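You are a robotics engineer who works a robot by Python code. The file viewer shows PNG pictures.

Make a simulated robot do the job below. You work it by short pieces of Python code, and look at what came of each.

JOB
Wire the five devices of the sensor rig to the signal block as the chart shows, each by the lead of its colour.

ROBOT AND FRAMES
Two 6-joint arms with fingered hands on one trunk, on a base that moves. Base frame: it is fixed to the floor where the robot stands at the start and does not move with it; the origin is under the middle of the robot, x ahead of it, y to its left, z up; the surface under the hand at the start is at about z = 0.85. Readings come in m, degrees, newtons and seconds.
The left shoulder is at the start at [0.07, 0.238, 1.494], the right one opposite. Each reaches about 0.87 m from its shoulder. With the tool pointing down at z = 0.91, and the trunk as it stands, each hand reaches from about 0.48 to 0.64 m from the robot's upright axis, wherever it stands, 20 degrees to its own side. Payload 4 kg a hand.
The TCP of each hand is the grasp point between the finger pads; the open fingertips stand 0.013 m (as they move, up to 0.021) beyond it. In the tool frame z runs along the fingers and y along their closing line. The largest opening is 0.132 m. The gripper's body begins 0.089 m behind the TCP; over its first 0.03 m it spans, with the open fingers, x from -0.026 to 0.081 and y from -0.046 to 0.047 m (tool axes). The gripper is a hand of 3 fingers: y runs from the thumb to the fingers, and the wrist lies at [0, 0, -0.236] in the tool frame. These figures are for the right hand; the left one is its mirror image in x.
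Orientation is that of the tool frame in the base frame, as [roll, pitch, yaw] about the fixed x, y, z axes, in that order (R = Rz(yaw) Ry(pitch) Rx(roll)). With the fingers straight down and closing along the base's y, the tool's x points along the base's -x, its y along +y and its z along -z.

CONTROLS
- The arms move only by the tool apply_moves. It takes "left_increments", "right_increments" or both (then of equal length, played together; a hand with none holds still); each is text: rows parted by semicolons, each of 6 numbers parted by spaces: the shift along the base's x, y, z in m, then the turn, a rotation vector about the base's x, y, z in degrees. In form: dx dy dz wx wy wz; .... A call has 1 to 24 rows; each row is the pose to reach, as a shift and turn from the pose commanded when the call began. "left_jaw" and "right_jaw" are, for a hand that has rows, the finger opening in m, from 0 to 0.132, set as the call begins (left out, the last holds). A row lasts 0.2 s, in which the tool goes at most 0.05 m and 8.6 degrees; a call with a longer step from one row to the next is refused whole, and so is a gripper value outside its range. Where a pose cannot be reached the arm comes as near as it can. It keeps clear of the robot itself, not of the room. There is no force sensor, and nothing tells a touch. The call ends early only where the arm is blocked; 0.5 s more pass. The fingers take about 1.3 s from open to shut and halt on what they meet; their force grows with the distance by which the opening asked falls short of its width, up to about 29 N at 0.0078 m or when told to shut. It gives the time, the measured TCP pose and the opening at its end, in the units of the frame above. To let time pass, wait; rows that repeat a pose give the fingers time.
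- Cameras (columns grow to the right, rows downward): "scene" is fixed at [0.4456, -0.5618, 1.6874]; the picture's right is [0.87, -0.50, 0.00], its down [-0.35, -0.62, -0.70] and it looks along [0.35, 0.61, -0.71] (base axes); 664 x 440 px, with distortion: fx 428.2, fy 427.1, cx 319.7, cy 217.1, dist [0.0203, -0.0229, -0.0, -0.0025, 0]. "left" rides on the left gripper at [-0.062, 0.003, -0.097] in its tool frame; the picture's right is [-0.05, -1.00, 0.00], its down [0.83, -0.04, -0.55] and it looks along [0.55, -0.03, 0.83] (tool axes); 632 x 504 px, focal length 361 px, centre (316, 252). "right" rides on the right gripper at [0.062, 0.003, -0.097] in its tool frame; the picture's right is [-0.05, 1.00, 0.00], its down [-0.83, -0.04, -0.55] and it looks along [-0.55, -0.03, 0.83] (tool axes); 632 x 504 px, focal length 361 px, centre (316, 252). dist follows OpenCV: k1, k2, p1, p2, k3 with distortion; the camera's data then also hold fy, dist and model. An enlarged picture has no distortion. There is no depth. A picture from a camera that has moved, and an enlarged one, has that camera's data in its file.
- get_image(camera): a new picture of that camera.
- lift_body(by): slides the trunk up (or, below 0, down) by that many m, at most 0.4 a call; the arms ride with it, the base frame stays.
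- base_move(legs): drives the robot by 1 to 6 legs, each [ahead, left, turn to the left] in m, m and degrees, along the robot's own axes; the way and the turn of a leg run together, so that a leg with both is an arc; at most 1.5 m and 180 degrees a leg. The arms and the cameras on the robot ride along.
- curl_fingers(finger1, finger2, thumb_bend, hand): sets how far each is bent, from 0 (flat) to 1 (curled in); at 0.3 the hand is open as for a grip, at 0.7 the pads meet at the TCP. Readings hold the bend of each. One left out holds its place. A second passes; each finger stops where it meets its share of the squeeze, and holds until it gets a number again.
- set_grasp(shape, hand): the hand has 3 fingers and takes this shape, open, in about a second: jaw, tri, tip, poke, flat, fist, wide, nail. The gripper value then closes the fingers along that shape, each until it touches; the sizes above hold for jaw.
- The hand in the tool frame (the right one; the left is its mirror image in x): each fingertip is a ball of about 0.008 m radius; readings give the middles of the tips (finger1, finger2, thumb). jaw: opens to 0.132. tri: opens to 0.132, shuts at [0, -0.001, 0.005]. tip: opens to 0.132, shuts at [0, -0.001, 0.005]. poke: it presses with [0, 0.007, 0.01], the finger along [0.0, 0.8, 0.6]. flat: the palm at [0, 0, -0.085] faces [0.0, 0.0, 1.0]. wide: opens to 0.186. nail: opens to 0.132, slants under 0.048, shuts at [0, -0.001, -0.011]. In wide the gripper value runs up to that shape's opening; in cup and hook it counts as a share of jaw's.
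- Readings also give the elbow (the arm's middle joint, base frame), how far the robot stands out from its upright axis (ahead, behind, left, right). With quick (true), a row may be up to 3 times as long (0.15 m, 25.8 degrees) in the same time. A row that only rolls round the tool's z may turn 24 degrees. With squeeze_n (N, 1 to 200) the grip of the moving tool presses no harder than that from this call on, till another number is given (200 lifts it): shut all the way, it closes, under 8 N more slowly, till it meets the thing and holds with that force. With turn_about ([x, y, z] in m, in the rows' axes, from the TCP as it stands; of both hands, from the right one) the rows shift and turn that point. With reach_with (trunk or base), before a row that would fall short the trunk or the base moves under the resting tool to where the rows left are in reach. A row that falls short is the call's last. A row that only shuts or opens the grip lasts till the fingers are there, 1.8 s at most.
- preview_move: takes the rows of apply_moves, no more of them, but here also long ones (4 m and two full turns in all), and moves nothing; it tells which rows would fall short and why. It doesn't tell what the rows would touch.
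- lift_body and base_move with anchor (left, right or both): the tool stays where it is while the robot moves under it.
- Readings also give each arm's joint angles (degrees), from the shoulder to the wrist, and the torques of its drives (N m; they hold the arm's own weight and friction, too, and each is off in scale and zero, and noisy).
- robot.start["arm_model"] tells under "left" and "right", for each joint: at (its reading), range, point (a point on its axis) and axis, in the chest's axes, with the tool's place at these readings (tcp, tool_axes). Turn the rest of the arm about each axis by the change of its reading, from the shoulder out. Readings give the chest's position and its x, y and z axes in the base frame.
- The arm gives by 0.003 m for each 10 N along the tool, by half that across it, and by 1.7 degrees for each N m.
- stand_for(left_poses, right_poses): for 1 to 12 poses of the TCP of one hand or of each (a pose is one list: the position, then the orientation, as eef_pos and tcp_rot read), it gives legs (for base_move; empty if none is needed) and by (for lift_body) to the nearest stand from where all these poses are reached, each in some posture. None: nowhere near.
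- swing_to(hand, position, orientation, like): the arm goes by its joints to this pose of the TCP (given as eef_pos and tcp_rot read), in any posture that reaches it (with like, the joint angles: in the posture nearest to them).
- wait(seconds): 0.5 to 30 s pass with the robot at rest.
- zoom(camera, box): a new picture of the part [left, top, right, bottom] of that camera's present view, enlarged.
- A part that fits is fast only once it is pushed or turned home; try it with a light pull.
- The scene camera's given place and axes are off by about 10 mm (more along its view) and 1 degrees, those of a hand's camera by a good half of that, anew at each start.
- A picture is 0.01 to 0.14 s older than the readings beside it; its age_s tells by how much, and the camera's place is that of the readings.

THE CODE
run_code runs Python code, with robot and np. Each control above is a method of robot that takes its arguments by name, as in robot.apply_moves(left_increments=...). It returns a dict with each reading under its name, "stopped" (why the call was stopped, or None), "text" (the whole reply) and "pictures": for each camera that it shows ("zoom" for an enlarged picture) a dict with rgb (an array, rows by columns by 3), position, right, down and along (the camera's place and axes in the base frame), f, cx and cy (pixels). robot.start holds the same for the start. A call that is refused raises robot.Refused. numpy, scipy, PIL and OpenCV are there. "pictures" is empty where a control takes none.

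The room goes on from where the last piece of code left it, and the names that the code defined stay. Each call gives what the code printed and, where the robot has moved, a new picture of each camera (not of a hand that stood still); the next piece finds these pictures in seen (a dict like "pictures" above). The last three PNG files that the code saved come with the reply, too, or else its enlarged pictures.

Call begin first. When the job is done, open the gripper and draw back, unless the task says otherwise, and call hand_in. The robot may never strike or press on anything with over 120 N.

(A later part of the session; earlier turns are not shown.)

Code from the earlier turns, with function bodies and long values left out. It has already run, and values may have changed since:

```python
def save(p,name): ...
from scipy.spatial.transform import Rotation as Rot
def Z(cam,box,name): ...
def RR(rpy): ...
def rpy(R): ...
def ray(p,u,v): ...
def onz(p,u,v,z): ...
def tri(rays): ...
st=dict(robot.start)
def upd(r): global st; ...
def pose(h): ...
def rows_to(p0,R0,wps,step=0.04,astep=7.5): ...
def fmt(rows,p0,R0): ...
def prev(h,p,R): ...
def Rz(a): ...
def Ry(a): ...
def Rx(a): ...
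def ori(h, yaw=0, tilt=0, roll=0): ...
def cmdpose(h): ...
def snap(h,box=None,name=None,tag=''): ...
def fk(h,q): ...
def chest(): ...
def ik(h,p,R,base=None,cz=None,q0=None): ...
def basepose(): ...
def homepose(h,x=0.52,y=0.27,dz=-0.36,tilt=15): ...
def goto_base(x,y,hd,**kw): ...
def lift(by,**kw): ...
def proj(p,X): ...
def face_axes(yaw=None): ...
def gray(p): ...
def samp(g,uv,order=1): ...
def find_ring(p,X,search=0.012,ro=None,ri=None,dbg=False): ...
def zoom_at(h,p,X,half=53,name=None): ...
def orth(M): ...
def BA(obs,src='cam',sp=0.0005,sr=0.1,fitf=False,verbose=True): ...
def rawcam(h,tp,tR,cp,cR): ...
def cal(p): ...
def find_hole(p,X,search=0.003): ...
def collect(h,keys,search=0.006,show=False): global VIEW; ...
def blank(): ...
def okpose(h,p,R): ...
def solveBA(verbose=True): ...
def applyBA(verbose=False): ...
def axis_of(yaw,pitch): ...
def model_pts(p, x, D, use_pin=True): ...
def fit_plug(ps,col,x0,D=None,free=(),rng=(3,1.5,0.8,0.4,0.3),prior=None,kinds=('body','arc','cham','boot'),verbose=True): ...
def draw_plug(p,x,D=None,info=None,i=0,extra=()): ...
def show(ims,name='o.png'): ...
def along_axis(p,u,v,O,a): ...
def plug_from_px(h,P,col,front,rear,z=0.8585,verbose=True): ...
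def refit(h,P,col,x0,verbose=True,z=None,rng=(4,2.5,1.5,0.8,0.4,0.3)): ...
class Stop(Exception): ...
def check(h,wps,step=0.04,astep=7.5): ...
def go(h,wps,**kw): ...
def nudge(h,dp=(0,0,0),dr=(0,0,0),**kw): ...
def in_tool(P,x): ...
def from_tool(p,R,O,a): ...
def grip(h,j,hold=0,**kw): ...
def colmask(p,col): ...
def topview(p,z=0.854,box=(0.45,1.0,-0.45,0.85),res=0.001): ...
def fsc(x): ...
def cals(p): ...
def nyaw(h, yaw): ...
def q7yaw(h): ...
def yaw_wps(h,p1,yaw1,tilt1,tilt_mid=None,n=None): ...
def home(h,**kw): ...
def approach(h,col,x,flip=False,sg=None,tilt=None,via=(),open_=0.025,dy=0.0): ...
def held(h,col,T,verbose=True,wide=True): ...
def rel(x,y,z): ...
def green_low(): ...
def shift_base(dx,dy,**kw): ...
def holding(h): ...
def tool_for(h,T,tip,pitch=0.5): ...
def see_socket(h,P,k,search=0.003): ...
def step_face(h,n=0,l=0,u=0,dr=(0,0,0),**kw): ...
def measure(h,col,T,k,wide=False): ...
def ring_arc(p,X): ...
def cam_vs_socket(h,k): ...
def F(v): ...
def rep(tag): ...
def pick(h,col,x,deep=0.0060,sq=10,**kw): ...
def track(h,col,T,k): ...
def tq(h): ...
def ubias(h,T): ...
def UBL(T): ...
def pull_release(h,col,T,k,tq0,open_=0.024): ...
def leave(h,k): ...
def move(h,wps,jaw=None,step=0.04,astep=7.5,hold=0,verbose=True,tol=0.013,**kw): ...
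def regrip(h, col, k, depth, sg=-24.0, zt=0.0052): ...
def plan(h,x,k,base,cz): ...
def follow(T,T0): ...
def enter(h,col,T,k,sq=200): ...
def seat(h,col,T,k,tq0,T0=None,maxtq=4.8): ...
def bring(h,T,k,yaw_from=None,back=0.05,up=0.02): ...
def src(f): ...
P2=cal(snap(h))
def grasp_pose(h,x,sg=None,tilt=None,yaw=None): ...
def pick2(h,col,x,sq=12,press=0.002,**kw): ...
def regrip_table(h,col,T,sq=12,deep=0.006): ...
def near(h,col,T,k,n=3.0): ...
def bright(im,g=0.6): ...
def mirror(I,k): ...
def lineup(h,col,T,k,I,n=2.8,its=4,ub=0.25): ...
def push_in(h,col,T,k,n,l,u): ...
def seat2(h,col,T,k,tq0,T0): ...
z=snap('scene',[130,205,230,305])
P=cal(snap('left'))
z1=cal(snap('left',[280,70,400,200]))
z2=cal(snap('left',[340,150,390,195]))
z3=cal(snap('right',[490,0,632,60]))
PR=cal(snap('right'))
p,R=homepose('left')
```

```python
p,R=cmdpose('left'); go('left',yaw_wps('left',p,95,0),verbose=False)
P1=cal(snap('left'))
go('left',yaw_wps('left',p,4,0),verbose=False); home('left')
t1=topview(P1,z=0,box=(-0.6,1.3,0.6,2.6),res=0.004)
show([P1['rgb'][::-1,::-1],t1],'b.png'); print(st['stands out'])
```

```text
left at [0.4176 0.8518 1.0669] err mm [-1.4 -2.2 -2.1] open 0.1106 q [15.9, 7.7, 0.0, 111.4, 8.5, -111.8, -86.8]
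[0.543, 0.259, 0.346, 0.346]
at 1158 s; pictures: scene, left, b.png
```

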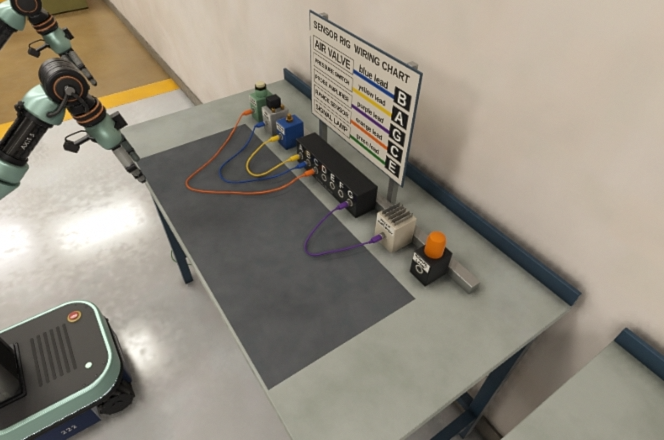

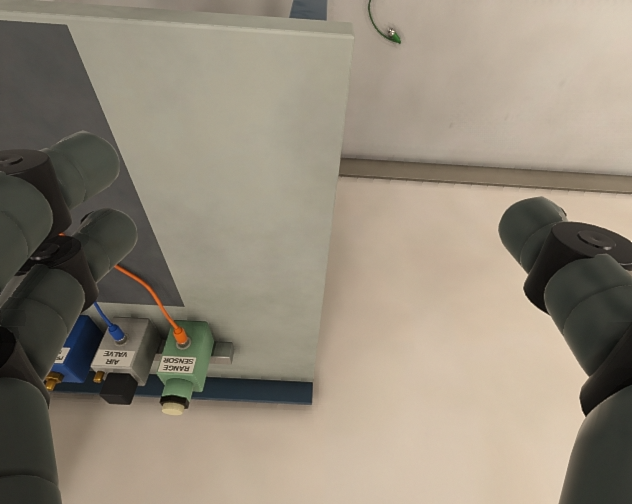

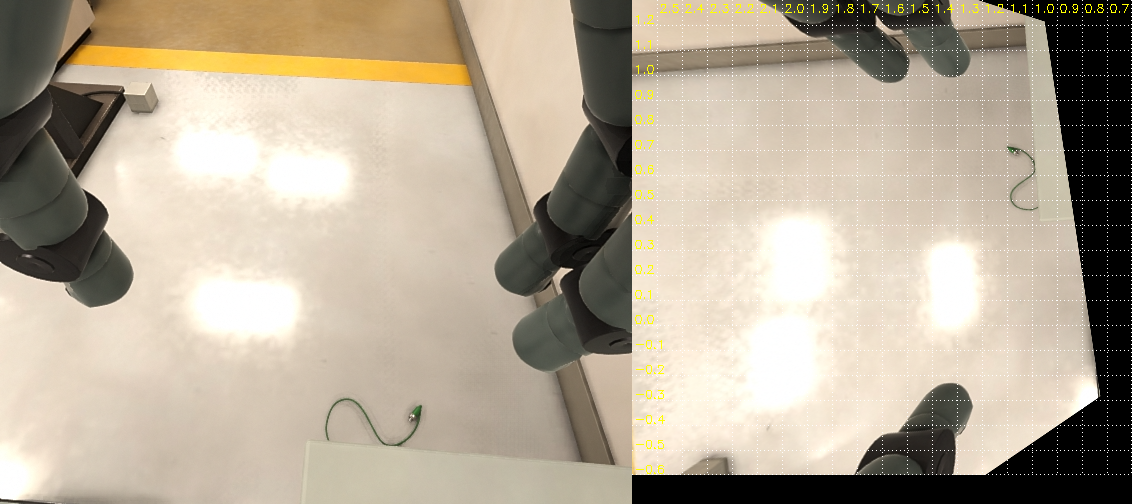

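```python
goto_base(-0.08,1.35,0); goto_base(0.14,1.34,0)
print(pose('right')[0],st['right_elbow'],st['stands out'])
lift(-0.4); 
PR1=cal(snap('right'))
lift(-0.38)
h='right'; col='green'
print(pose('right')[0])
go(h,[(np.array([0.66,1.08,0.17]),ori(h,0,0))],jaw=0.09)
PR=cal(snap('right'))
show([PR1['rgb'],PR['rgb']])
```

```text
base None [-0.0852, 1.3386, 0.5] [-0.0815, 1.3419, 1.4274]
base None [0.1442, 1.3417, -0.1] [0.1459, 1.3426, 1.4278]
[0.6557 1.0703 1.0701] [0.3276, 1.0554, 1.1322] [0.543, 0.252, 0.346, 0.346]
lift None [0.1454, 1.3424, 1.0265]
lift None [0.1438, 1.342, 0.6476]
[0.6548 1.0703 0.2925]
right at [0.6582 1.0794 0.1677] err mm [-1.8 -0.6 -2.3] open 0.0879 q [19.0, 4.0, 0.0, 85.3, 4.0, -104.4, -90.2]
at 1178 s; pictures: scene, right, left, o.png
```

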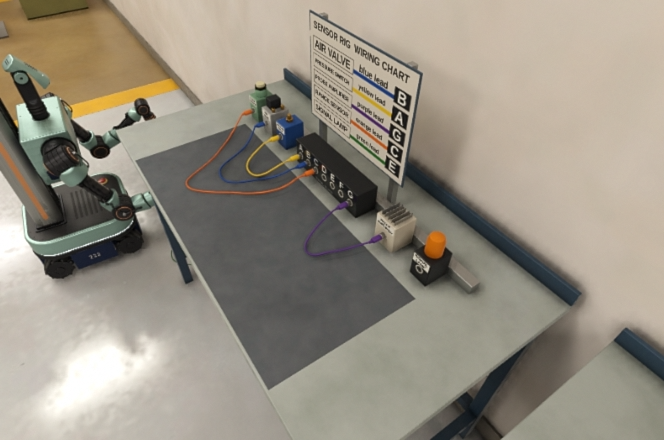

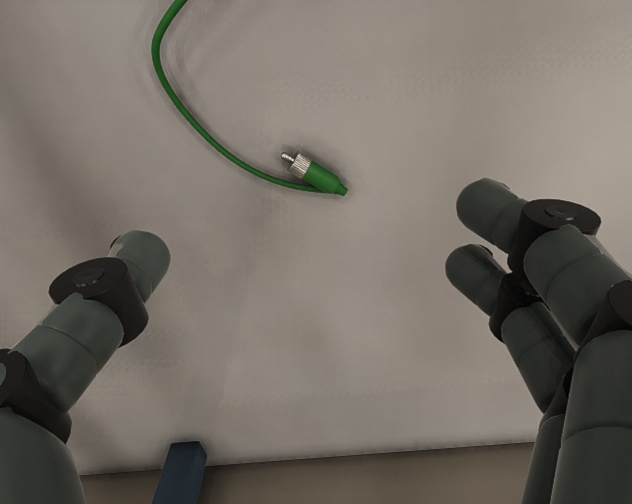

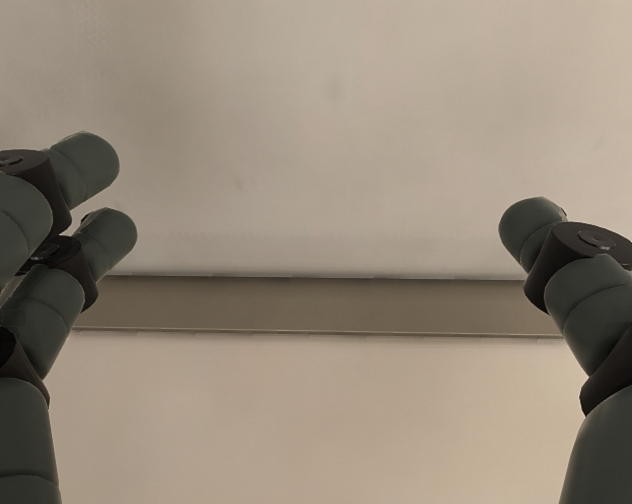

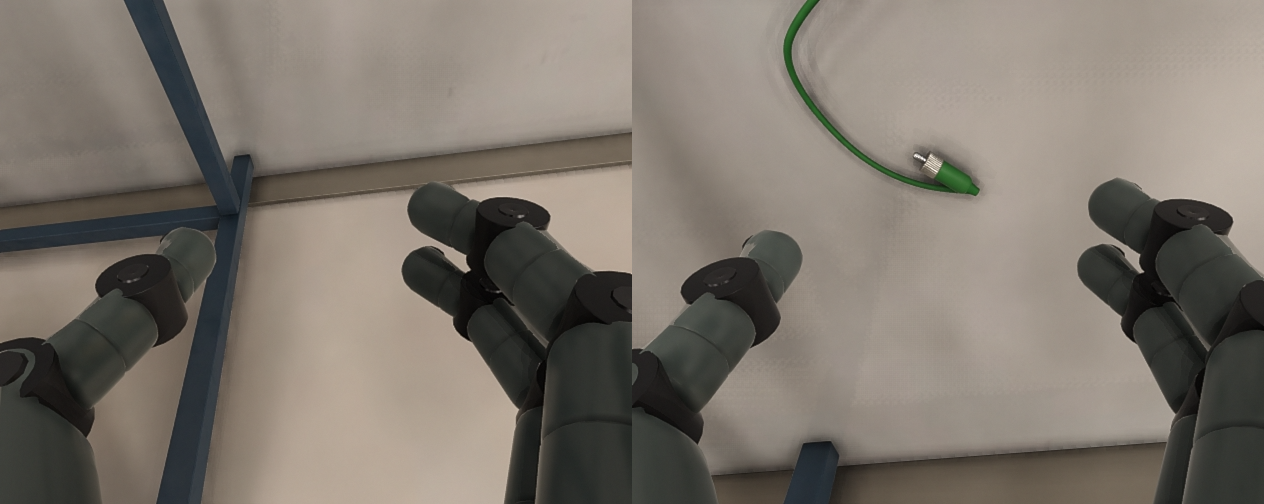

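```python
ZAX=0.008
I=plug_from_px(h,PR,col,(296,162),(335,186),z=ZAX); print(I['x'],I['inl'])
for uv in [(346,191),(310,188),(285,183),(260,174),(230,156),(200,131),(157,55)]: print(uv,onz(PR,*uv,0.0025))
z=cal(snap('right',[220,110,380,240]))
tv=topview(z,z=0.004,box=(0.62,0.74,0.99,1.13),res=0.0003)
show([I['im'],tv])
```

```text
plug [ 684.98 1064.2     6.61 -126.      0.5 ] sd [0.16 0.02 0.38 0.11 0.28] inl [79] of [86] med [0.019] {}
[ 684.9782 1064.1965    6.6148 -125.9987    0.496 ] [79]
(346, 191) [0.7128 1.1026 0.0025]
(310, 188) [0.7086 1.0752 0.0025]
(285, 183) [0.7034 1.0566 0.0025]
(260, 174) [0.6951 1.0387 0.0025]
(230, 156) [0.6801 1.0191 0.0025]
(200, 131) [0.6612 1.0017 0.0025]
(157, 55) [0.6135 0.9861 0.0025]
at 1178 s; pictures: o.png
```

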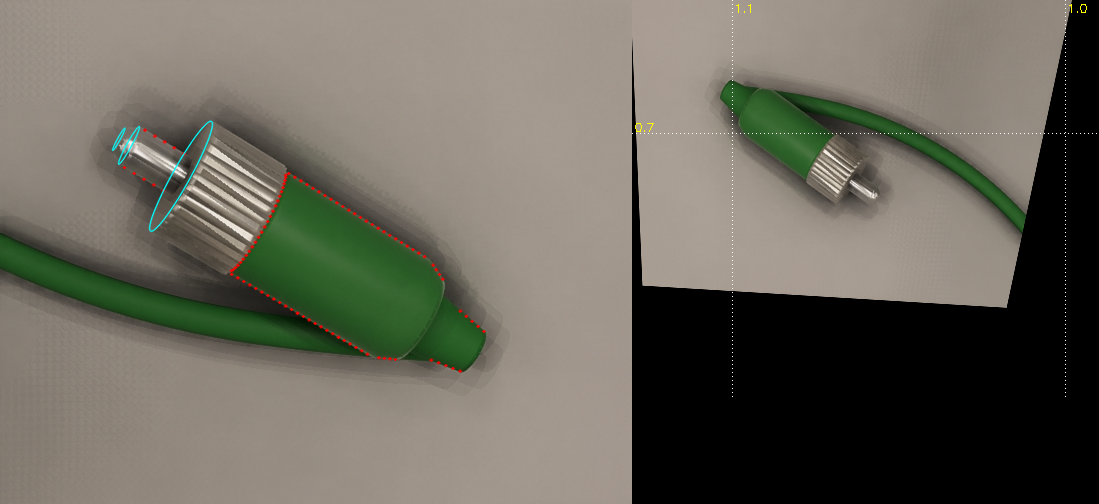

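```python
J=np.array([0.7128,1.1026,0]); x0=I['x'].copy()
def thumb_pose(ang,z,side=0.020,rad=0.043):
    a=axis_of(ang,0); left=axis_of(ang+90,0); c=J+a*rad+left*side; c[2]=z
    R=ori(h,ang+180,0); return c-R@TH,R
TH=np.array([0,-0.0385,0.004])
p,R=thumb_pose(-126,0.06)
go(h,yaw_wps(h,p,54,0),jaw=0.06); grip(h,0.06,hold=2)
TH=np.array(st[h+'_fingertips'][2]); print(TH)
go(h,[thumb_pose(-126,0.032)],step=0.012)
P=cal(snap(h)); 
c=P['mp']+P['mR']@TH; print('thumb',c)
I=refit(h,P,col,x0,z=ZAX); print(I['x'])
show([P['rgb'],I['im']])
```

```text
right at [0.6724 1.0796 0.0636] err mm [-0.2  0.9 -0.4] open 0.0599 q [22.5, 3.1, 0.0, 61.4, 3.0, -84.1, -145.3]
[-0.0002 -0.0386  0.0032]
right at [0.6721 1.08   0.0327] err mm [-0.3  1.4 -2.5] open 0.0599 q [24.6, 2.8, 0.0, 52.6, 2.7, -77.3, -145.6]
thumb [0.7046 1.0575 0.0292]
plug [ 684.82 1064.76    8.07 -126.25    1.38] sd [0.12 0.09 0.22 0.07 0.18] inl [71] of [82] med [0.019] {}
[ 684.815  1064.7558    8.0708 -126.2486    1.3825]
at 1182 s; pictures: scene, right, o.png
```

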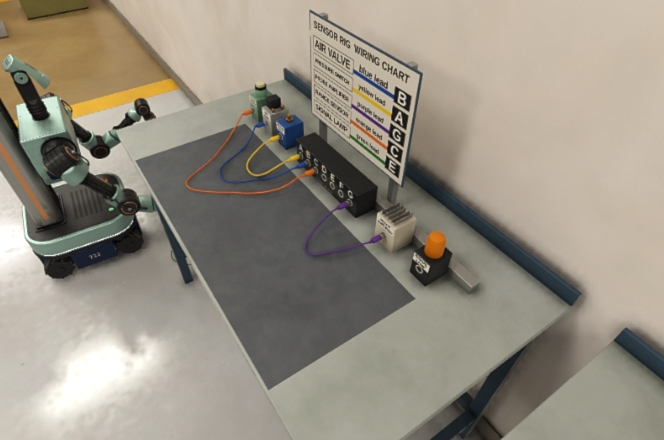

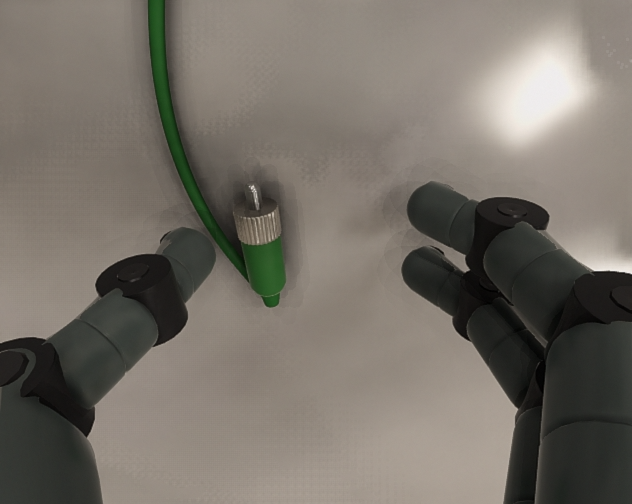

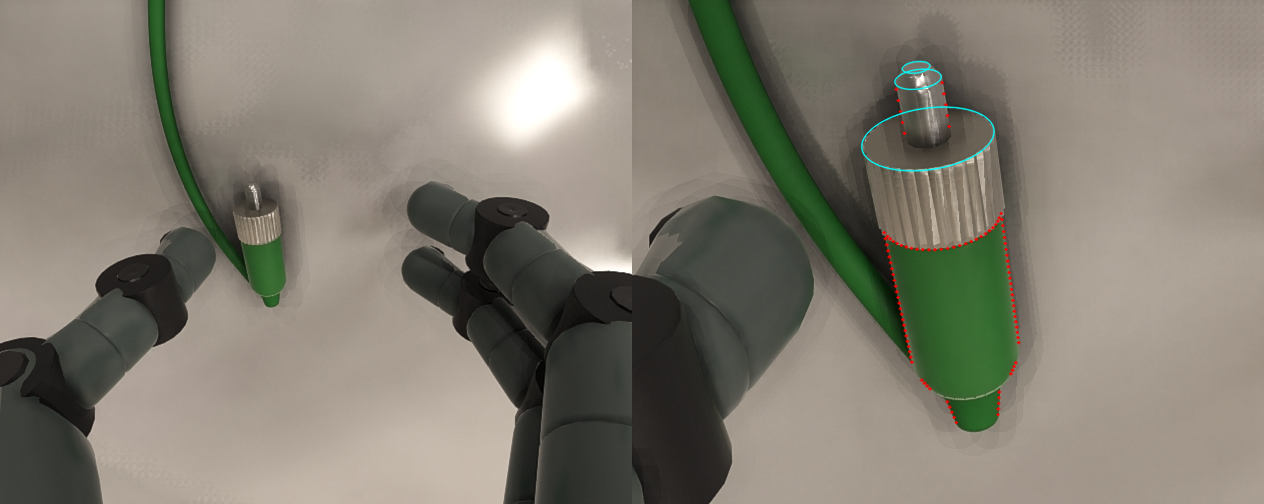

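```python
go(h,[thumb_pose(-126,0.018)],step=0.006); print(pose(h)[0]+pose(h)[1]@TH)
ims=[snap(h)['rgb']]
go(h,[thumb_pose(-126-d,0.0155 if d>15 else 0.017,side=0.016) for d in (10,20,30,45)],step=0.005,astep=5); print(pose(h)[0]+pose(h)[1]@TH)
ims.append(snap(h)['rgb'])
show(ims)
```

```text
right at [0.6755 1.0807 0.0191] err mm [ 3.1  2.1 -2.1] open 0.0599 q [26.3, 2.6, 0.0, 47.2, 2.6, -73.6, -145.7]
[0.7068 1.0581 0.0157]
right at [0.6685 1.118  0.0158] err mm [ 1.9 -0.2 -2.9] open 0.0597 q [24.3, -1.4, 0.0, 50.0, -1.1, -74.1, -98.1]
[0.6747 1.0799 0.0124]
at 1186 s; pictures: scene, right, o.png
```

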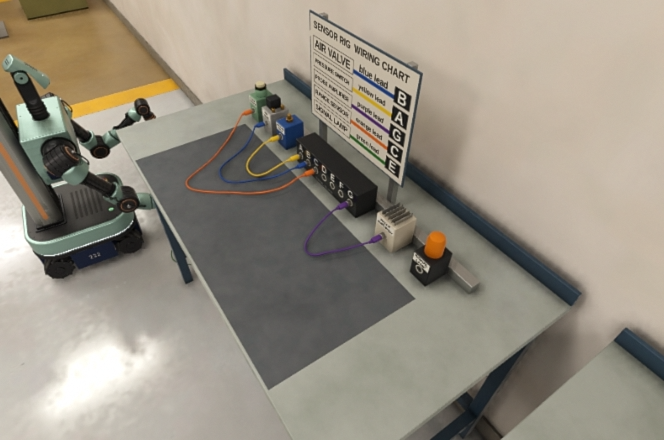

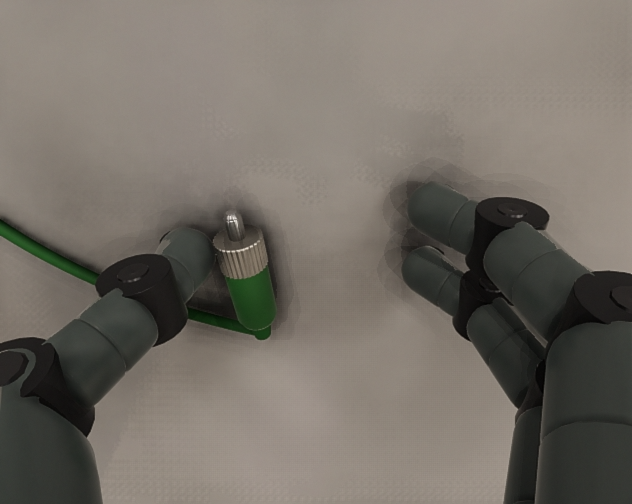

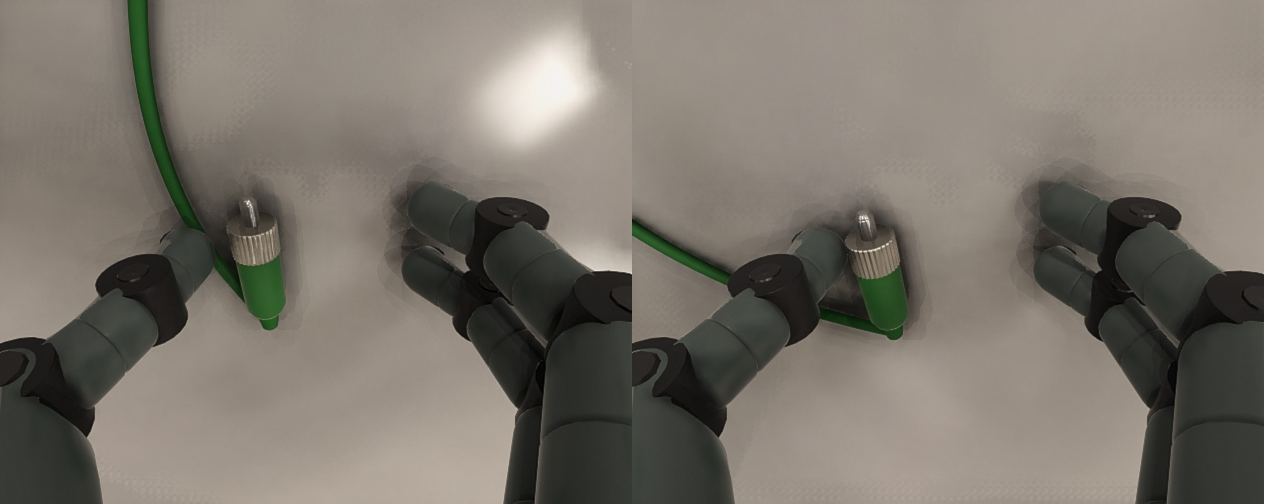

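```python
go(h,[thumb_pose(-126-d,0.0155,side=0.015) for d in (55,70,85,100)],step=0.005,astep=5)
go(h,[thumb_pose(-226,0.0165,side=0.022),thumb_pose(-226,0.07,side=0.022)],step=0.012,verbose=False)
P=cal(snap(h)); xg=np.r_[(J+axis_of(-226,0)*0.0475)[:2]*1000,8,-226,0]
I=refit(h,P,col,xg,z=ZAX); print(I['x'],I['inl'])
xg=I['x'].copy(); xg[3]=xg[3]-360*round((xg[3]+226)/360)
gp,gR=grasp_pose(h,xg); print(ik(h,gp,gR))
p0,_=cmdpose(h)
go(h,yaw_wps(h,(p0+gp)/2*[1,1,0]+[0,0,0.085],-135,0),jaw=0.023,verbose=False)
go(h,yaw_wps(h,gp+[0,0,0.07],xg[3],2))
P2=cal(snap(h)); I=refit(h,P2,col,xg,z=ZAX); print(I['x'],I['inl'])
show([P['rgb'],P2['rgb'],I['im']])
```

```text
right at [0.7019 1.1514 0.0177] err mm [ 2.1  1.3 -1. ] open 0.0597 q [35.7, -4.4, 0.0, 31.2, -4.1, -66.7, -39.7]
plug [ 747.47 1114.28  -98.32 -261.16    0.28] sd [ 461.12  418.72 1093.26  128.01  224.7 ] inl [8] of [10] med [0.042] {}
[ 747.4662 1114.2787  -98.321  -261.1566    0.2823] [8]
(array([ 47.,   2.,  11.,   4., -56., 168.]), 23.3)
right at [0.7515 1.0918 0.0816] err mm [ 1.   0.5 -2.9] open 0.0227 q [46.2, 2.0, 0.0, 25.5, 3.6, -72.3, 168.6]
numpy/_core/fromnumeric.py:3860: RuntimeWarning: Mean of empty slice.
  return _methods._mean(a, axis=axis, dtype=dtype,
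numpy/_core/_methods.py:144: RuntimeWarning: invalid value encountered in scalar divide
  ret = ret.dtype.type(ret / rcount)
plug [ 747.47 1114.28    8.   -261.16    0.  ] sd [9. 9. 9. 9. 9.] inl [0] of [0] med [nan] {}
[ 747.4662 1114.2787    8.     -261.1566    0.    ] [0]
at 1197 s; pictures: scene, right, o.png
```

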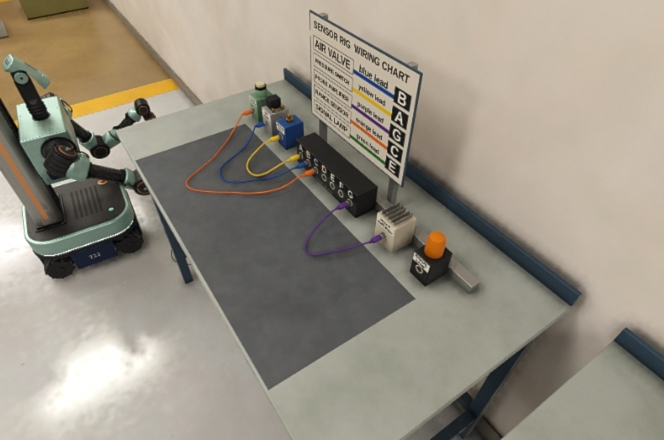

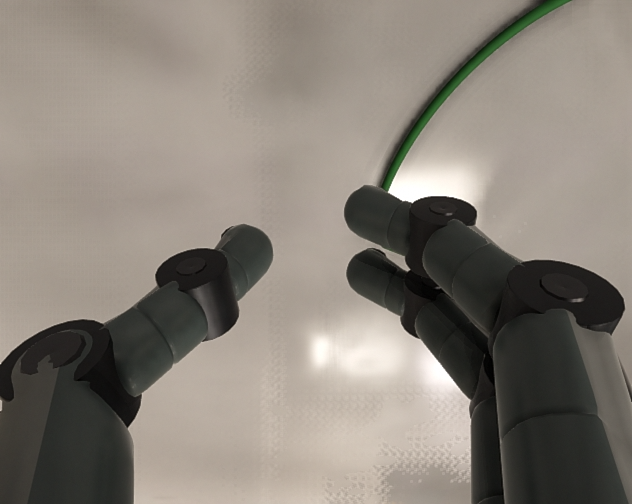

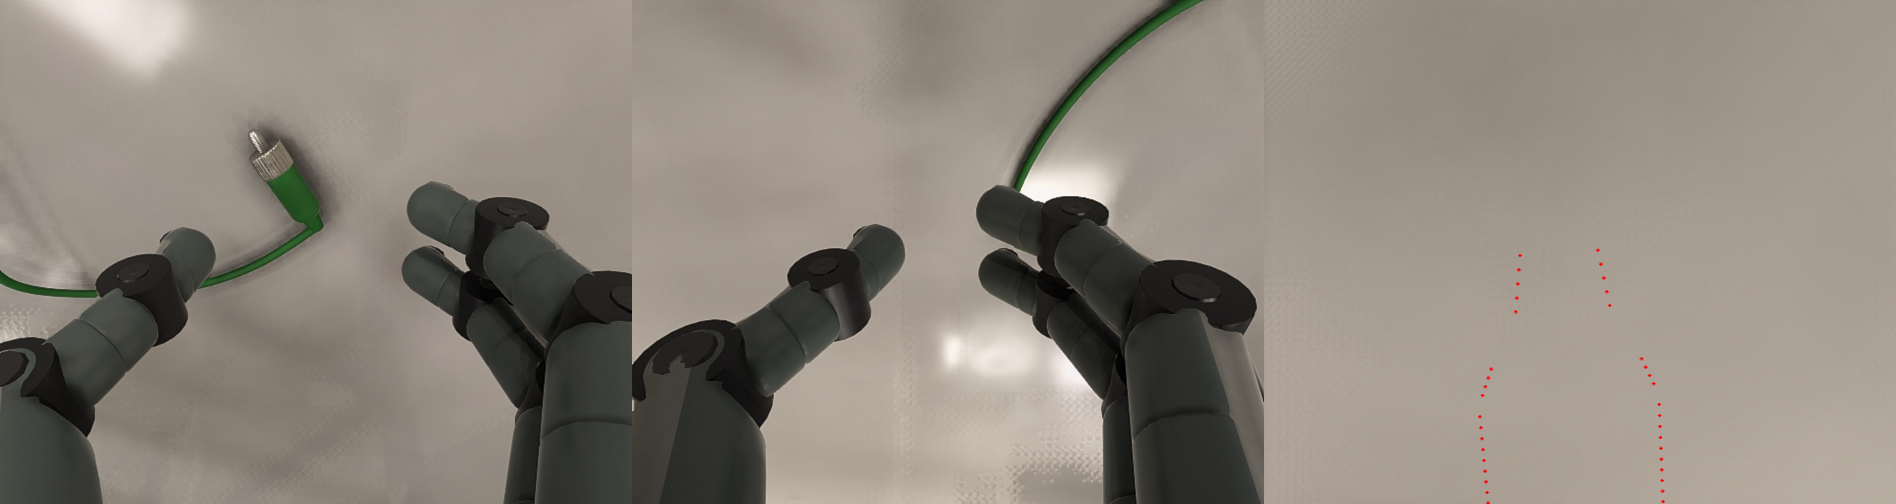

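```python
f=onz(P,265,151,ZAX); r_=onz(P,307,216,ZAX); yw=np.degrees(np.arctan2(*(f-r_)[1::-1])); yw-=360*round((yw+220)/360)
xg=np.r_[f*1000,yw,0]; print(xg)
gp,gR=grasp_pose(h,xg); print(ik(h,gp,gR))
go(h,yaw_wps(h,gp+[0,0,0.07],xg[3],2))
P2=cal(snap(h)); I=refit(h,P2,col,xg,z=ZAX); print(I['x'],I['inl'])
show([P2['rgb'],I['im']])
```

```text
[ 673.9909 1141.2146    8.     -200.2366    0.    ]
(array([ 35.,  -3.,  31.,  -1., -68., 112.]), 0.0)
right at [0.6961 1.1327 0.0826] err mm [ 0.5 -0.  -1.9] open 0.0227 q [28.8, -2.8, 0.0, 55.4, -2.0, -85.9, 112.0]
plug [ 672.44 1141.5     7.22 -198.68    1.05] sd [0.08 0.05 0.22 0.07 0.47] inl [82] of [88] med [0.019] {}
[ 672.4421 1141.4989    7.2195 -198.6835    1.054 ] [82]
at 1200 s; pictures: scene, right, o.png
```

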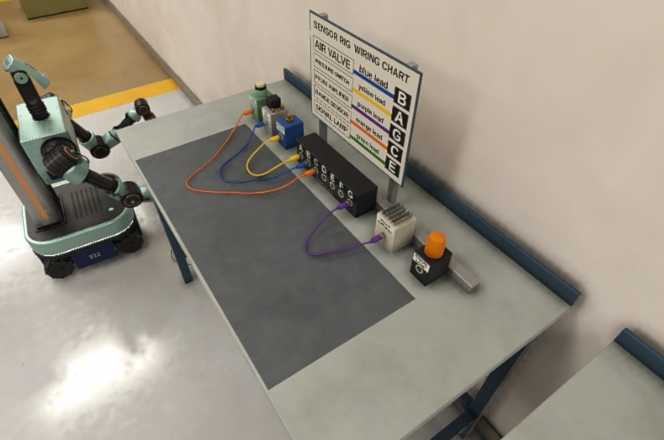

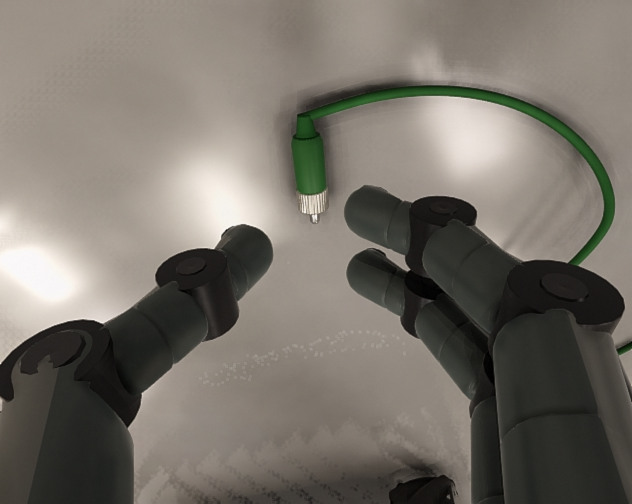

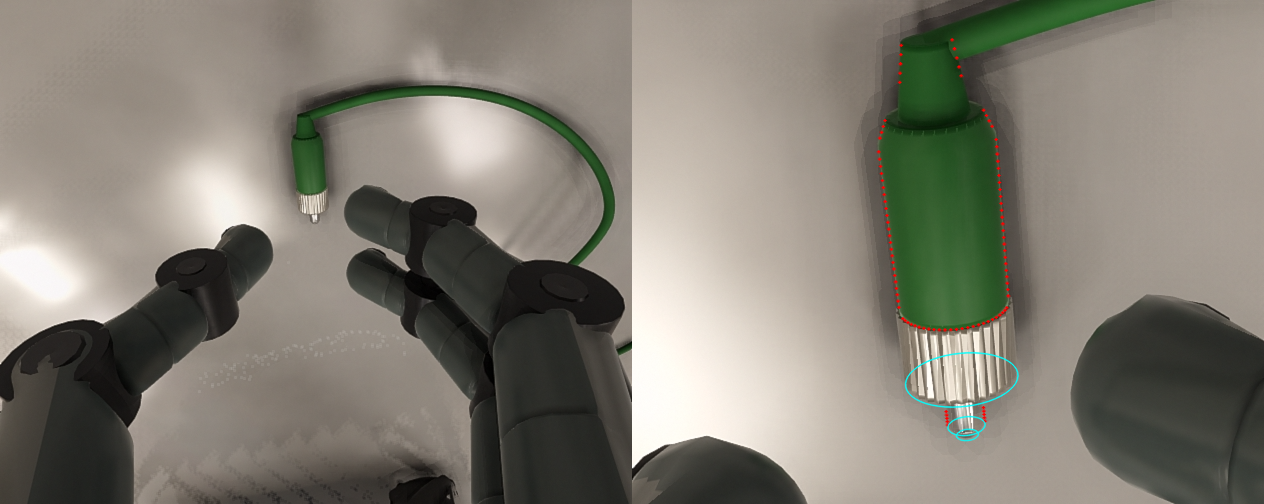

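```python
lift(-0.035,anchor='right')
ZAX=0.0075
P2=cal(snap(h)); I=refit(h,P2,col,I['x'],z=ZAX)
I,T=pick(h,col,I['x'],sq=12,open_=0.023)
show([I['im'],I['P']['rgb']])
```

```text
lift None [0.1437, 1.3435, 0.6142]
plug [ 672.44 1141.46    7.01 -198.66    0.59] sd [0.07 0.05 0.21 0.07 0.46] inl [82] of [88] med [0.021] {}
plug [ 671.75 1141.6     8.3  -198.79    1.7 ] sd [0.07 0.04 0.21 0.07 0.52] inl [81] of [88] med [0.024] {}
plug [ 672.18 1142.29    8.21 -198.61    1.97] sd [0.07 0.05 0.2  0.09 0.53] inl [81] of [88] med [0.029] {}
plug [ 673.8  1142.32    8.56 -198.61    2.05] sd [0.07 0.05 0.15 0.08 0.45] inl [77] of [88] med [0.035] {}
tcp [0.6963 1.1332 0.0151] in tool [-24.0389  -1.545    7.2951] [-1.     -0.0015 -0.0032] 0.0228
 deeper: tcp z 0.0146 T [-24.0872  -1.4219   6.8261]
 deeper: tcp z 0.0145 T [-24.0308  -0.9456   7.0336]
plug [ 668.12 1143.64   35.07  160.05    0.46] sd [0.14 0.05 0.18 0.11 0.68] inl [47] of [55] med [0.032] {}
  in tool [-25.576   -0.9635   8.9899] [-0.9994 -0.0232  0.024 ] open 0.012
 tips [[0.0121, 0.0116, 0.0047], [-0.0117, 0.0116, 0.0039], [-0.0001, -0.0139, 0.0019]]
at 1208 s; pictures: scene, right, left, o.png
```

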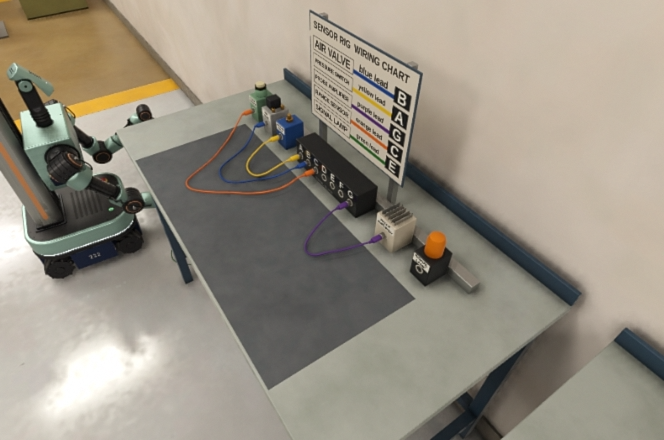

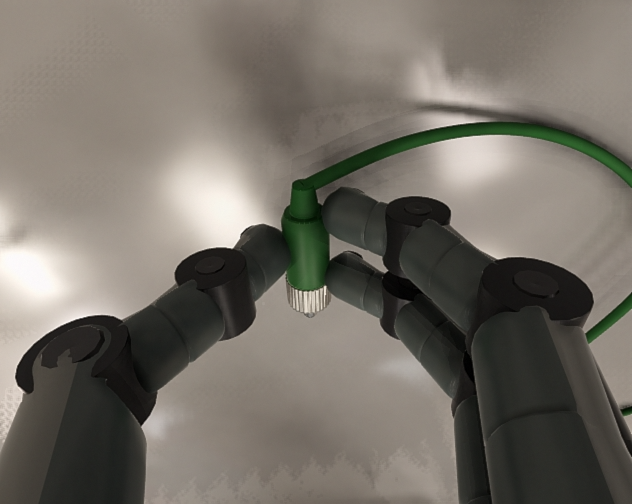

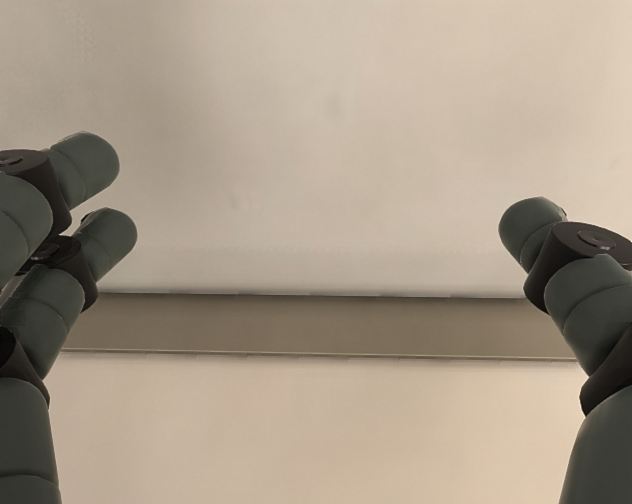

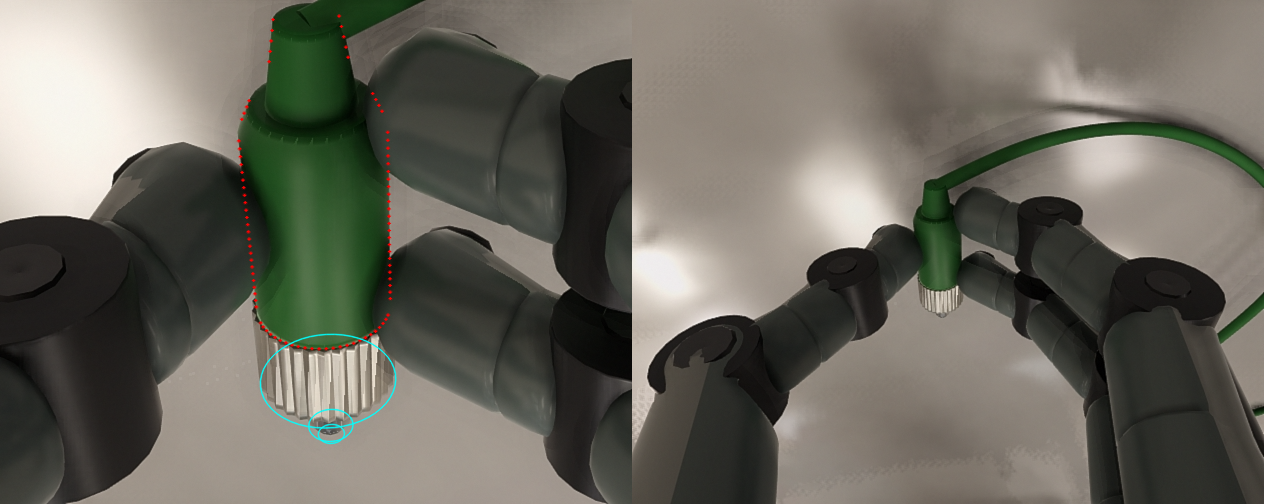

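```python
print(cmdpose(h)[0],pose(h)[0])
nudge(h,[0,0,-0.027],step=0.008); print(cmdpose(h)[0],pose(h)[0],st[h+'_joint torques'])
grip(h,0.023,hold=2)
nudge(h,[0,0,0.014],step=0.01)
P=cal(snap(h)); I=refit(h,P,col,np.r_[669,1143,7.5,-199,0],z=ZAX); T=in_tool(P,I['x']); print(T[0]*1000,T[1],cmdpose(h)[0],P['mp'],st[h+'_joint torques'])
show([I['im'],P['rgb']])
```

```text
[0.693  1.1337 0.0451] [0.6922 1.1341 0.0434]
[0.693  1.1337 0.0181] [0.6932 1.133  0.018 ] [13.85, -1.4, -1.18, 6.31, -0.11, 0.19, 0.08]
plug [ 669.02 1143.77    7.6  -198.89    1.67] sd [0.06 0.04 0.17 0.07 0.46] inl [82] of [88] med [0.023] {}
[-22.9554   0.6564  23.849 ] [-1.     -0.0056  0.0037] [0.693  1.1337 0.0321] [0.6917 1.1369 0.0307] [13.98, -1.36, -1.12, 6.23, -0.06, 0.19, 0.07]
at 1211 s; pictures: scene, right, o.png
```

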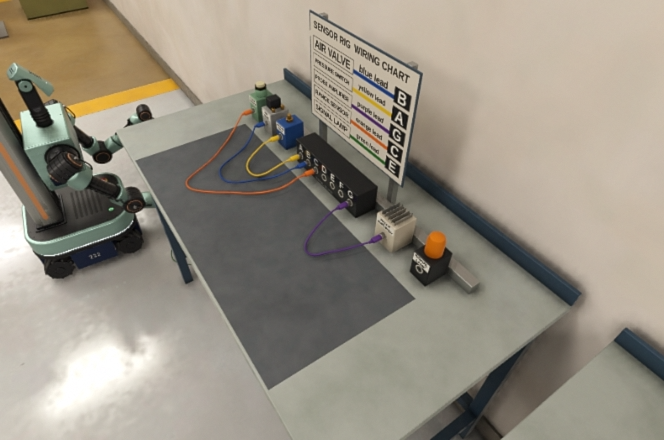

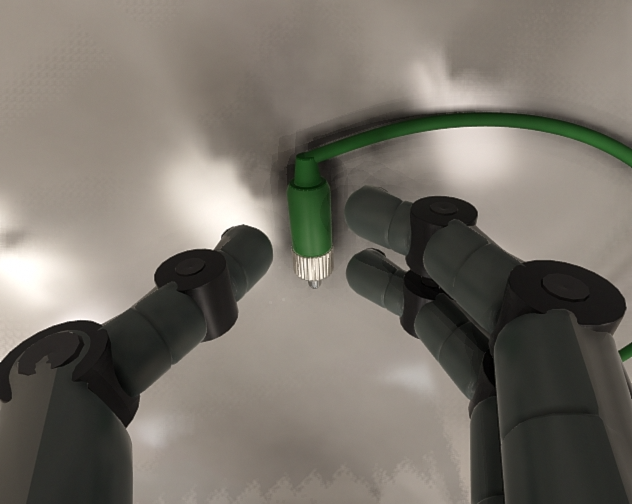

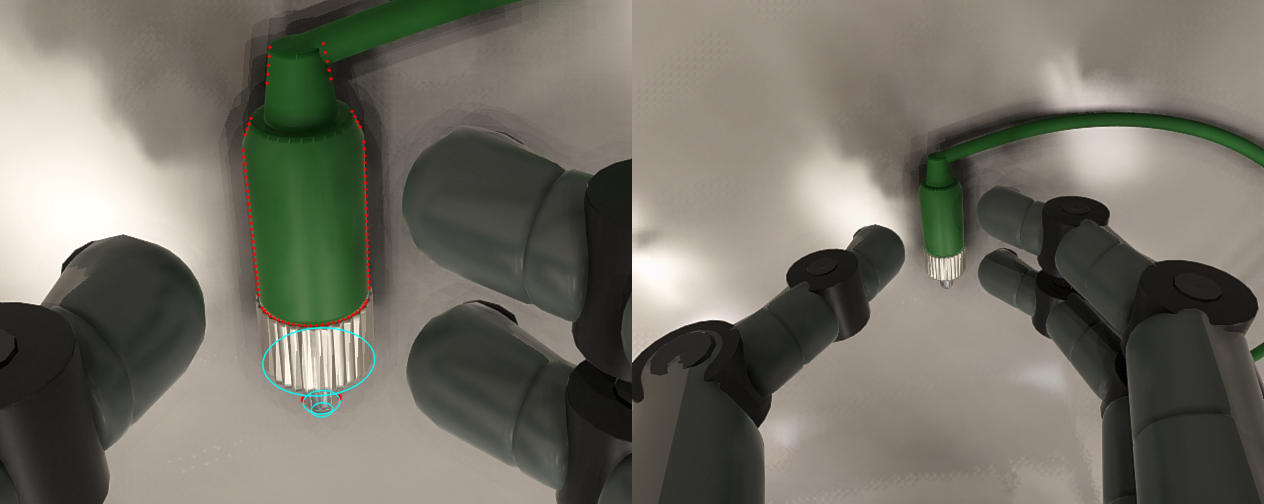

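```python
gp,gR=grasp_pose(h,I['x']); d=gp-P['mp']; p,R=cmdpose(h); pxy=p[:2]+d[:2]
for zc in (0.020,0.0175,0.016,0.015,0.014,0.013):
    move(h,(np.r_[pxy,zc],R),step=0.006,verbose=False)
    P=cal(snap(h)); I=refit(h,P,col,I['x'],z=ZAX,verbose=False,rng=(2.5,1.5,0.8,0.4)); T=in_tool(P,I['x'])
    print(zc,round(P['mp'][2],4),pose(h)[0][2],np.round(T[0]*1000,1),round(I['x'][2],1),st[h+'_joint torques'][:6],[t[2] for t in st[h+'_fingertips']])
    if P['mp'][2]<0.0138: break
```

```text
0.02 0.0185 0.0191 [-24.9  -1.6  11.2] 8.1 [13.96, -1.73, -0.99, 6.45, 0.02, 0.2] [0.0052, 0.0043, 0.004]
0.0175 0.0173 0.0174 [-25.4  -1.4   9.3] 8.9 [14.21, -1.17, -0.91, 6.18, -0.04, 0.12] [0.0052, 0.0043, 0.004]
0.016 0.0158 0.0161 [-24.9  -1.3   8.2] 8.4 [13.12, -2.45, -0.75, 5.81, -0.12, 0.17] [0.0052, 0.0043, 0.004]
0.015 0.0148 0.0147 [-24.9  -1.1   7.3] 8.3 [13.83, -1.74, -0.87, 5.85, -0.14, 0.29] [0.0052, 0.0043, 0.004]
0.014 0.0147 0.0146 [-25.   -1.1   7.2] 8.4 [13.19, -1.98, -1.33, 5.92, -0.04, 0.22] [0.0052, 0.0043, 0.004]
0.013 0.0148 0.0143 [-25.1  -1.7   6.6] 9.0 [12.05, -1.89, -0.67, 5.77, -0.3, 0.49] [0.0052, 0.0043, 0.0038]
at 1215 s; pictures: scene, right, 2408_zoom.png, 2411_zoom.png, 2414_zoom.png
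```

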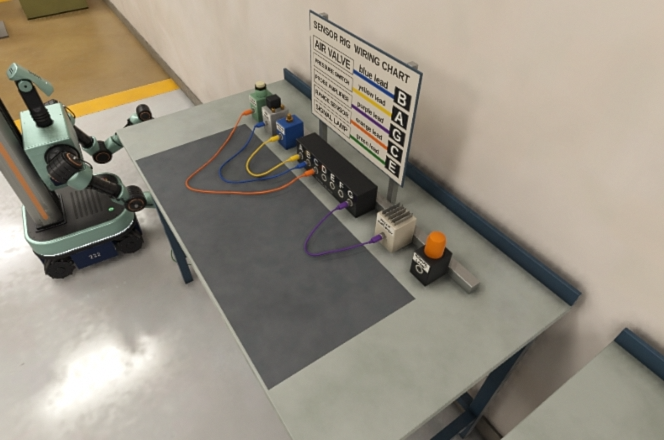

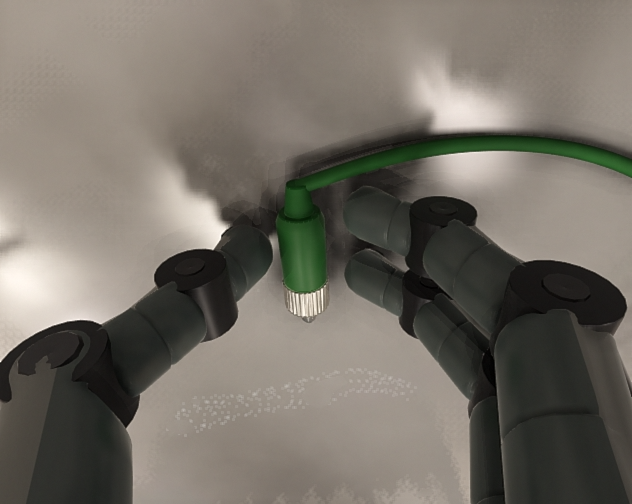

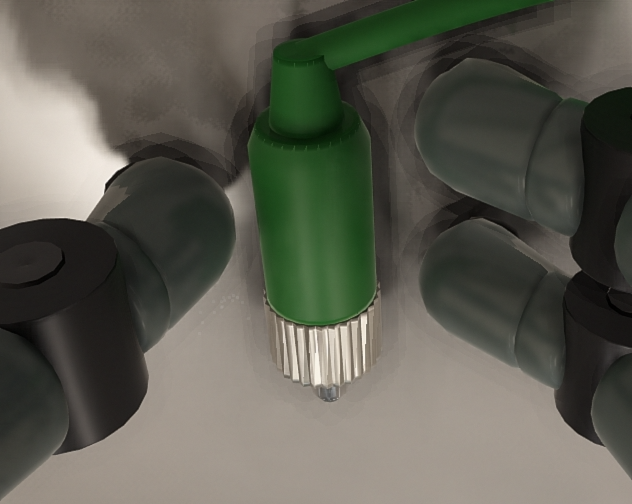

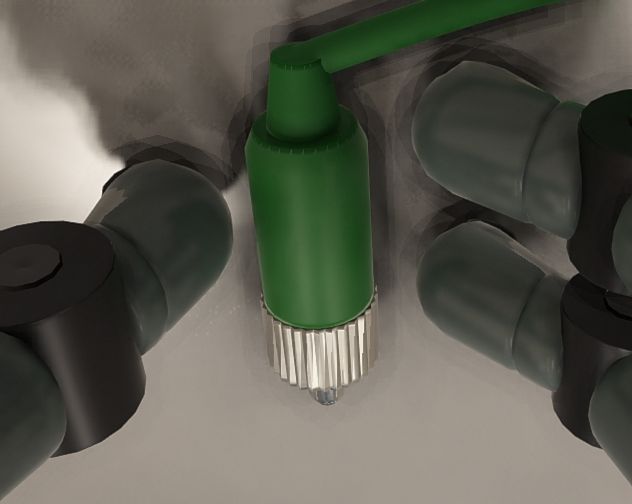

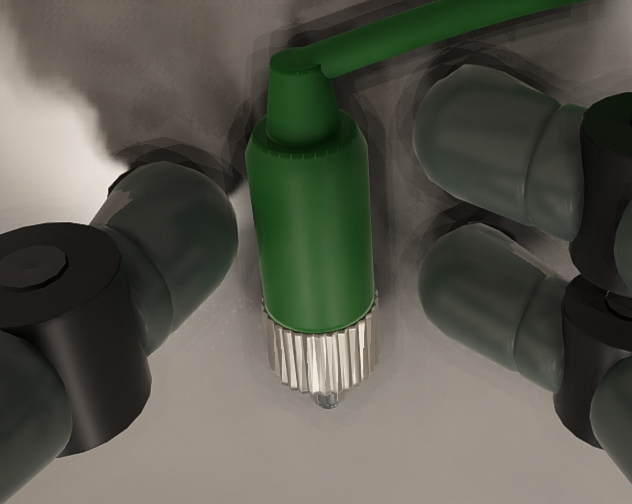

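```python
def fine_close(h,col,I,T,zc,sq=12,sg=22.7):
    p,R=cmdpose(h); a=axis_of(I['x'][3],0)
    for it in range(2):
        dx=abs(T[0][0])*1000-sg; dy=(T[0][1]-T[1][1]*0.022)*1000+0.6
        if abs(dx)<0.9 and abs(dy)<1.2: break
        p=p+a*dx/1000+R[:,1]*dy/1000*0.7
        move(h,(np.r_[p[:2],zc+0.003],R),verbose=False); move(h,(np.r_[p[:2],zc],R),verbose=False)
        P=cal(snap(h)); I=refit(h,P,col,I['x'],z=ZAX,verbose=False,rng=(2.5,1.5,0.8,0.4)); T=in_tool(P,I['x']); print(' z',round(P['mp'][2],4),'T',T[0]*1000)
    grip(h,0.0,squeeze_n=sq,hold=2)
    nudge(h,[0,0,0.02],step=0.007); holding(h)
    I,T=held(h,col,T); print(' tips',st[h+'_fingertips'])
    return I,T
I,T=fine_close(h,col,I,T,0.0138)
show([I['im'],I['P']['rgb']])
```

```text
z 0.0147 T [-23.1023  -0.8296   6.9388]
plug [ 668.71 1143.34   24.52  155.31    2.82] sd [0.14 0.05 0.19 0.11 0.64] inl [51] of [57] med [0.03] {}
  in tool [-23.5869  -1.7217   7.4138] [-0.9941 -0.1068 -0.017 ] open 0.0094
 tips [[0.0119, 0.0157, 0.0043], [-0.0116, 0.0116, 0.005], [-0.0005, -0.0143, 0.0038]]
at 1218 s; pictures: scene, right, o.png
```

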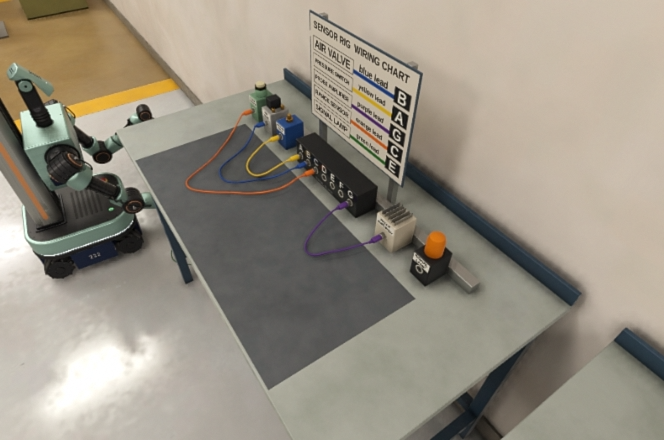

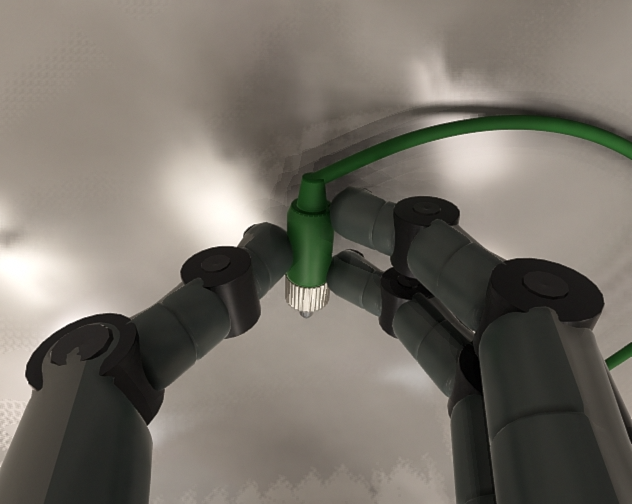

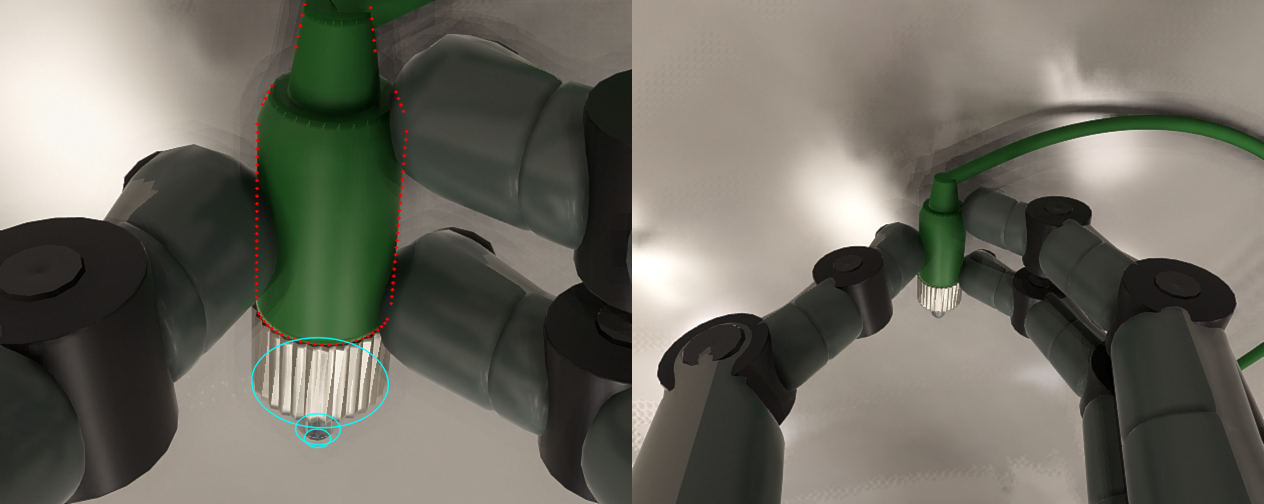

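```python
nudge(h,[0,0,-0.0185],step=0.007); grip(h,0.021,hold=2)
P=cal(snap(h)); I=refit(h,P,col,from_tool(P['mp'],P['mR'],*T),z=ZAX); T=in_tool(P,I['x']); print(P['mp'],T[0]*1000,T[1])
if abs(T[1][1])>0.03:
    gp,gR=grasp_pose(h,I['x']); dr=Rot.from_matrix(gR@P['mR'].T).as_rotvec(degrees=True)
    nudge(h,[0,0,0.004]); nudge(h,np.r_[(gp-P['mp'])[:2],0],[0,0,dr[2]])
p,R=cmdpose(h); move(h,(np.r_[p[:2],0.0143],R),verbose=False)
P=cal(snap(h)); I=refit(h,P,col,I['x'],z=ZAX); T=in_tool(P,I['x']); print(P['mp'],T[0]*1000,T[1])
I,T=fine_close(h,col,I,T,0.0143)
show([I['im'],I['P']['rgb']])
```

```text
plug [ 669.1  1145.46    9.15  155.02    2.18] sd [0.06 0.04 0.12 0.06 0.38] inl [82] of [88] med [0.024] {}
[0.6918 1.1357 0.0149] [-24.4872  -2.0132   6.5399] [-0.9938 -0.1113 -0.0077]
plug [ 668.5  1146.12    7.73  155.09    1.65] sd [0.07 0.04 0.12 0.07 0.42] inl [76] of [88] med [0.028] {}
[0.6886 1.135  0.014 ] [-22.6402  -1.4959   6.9956] [-1.      0.0056  0.0054]
plug [ 665.67 1145.7    26.99  152.95    2.4 ] sd [0.13 0.06 0.23 0.1  0.87] inl [48] of [58] med [0.031] {}
  in tool [-24.1562  -0.4019   7.3555] [-0.9994 -0.0332 -0.0081] open 0.0104
 tips [[0.0117, 0.0124, 0.0049], [-0.0125, 0.0134, 0.0051], [0.0007, -0.0135, 0.0043]]
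at 1225 s; pictures: scene, right, o.png
```

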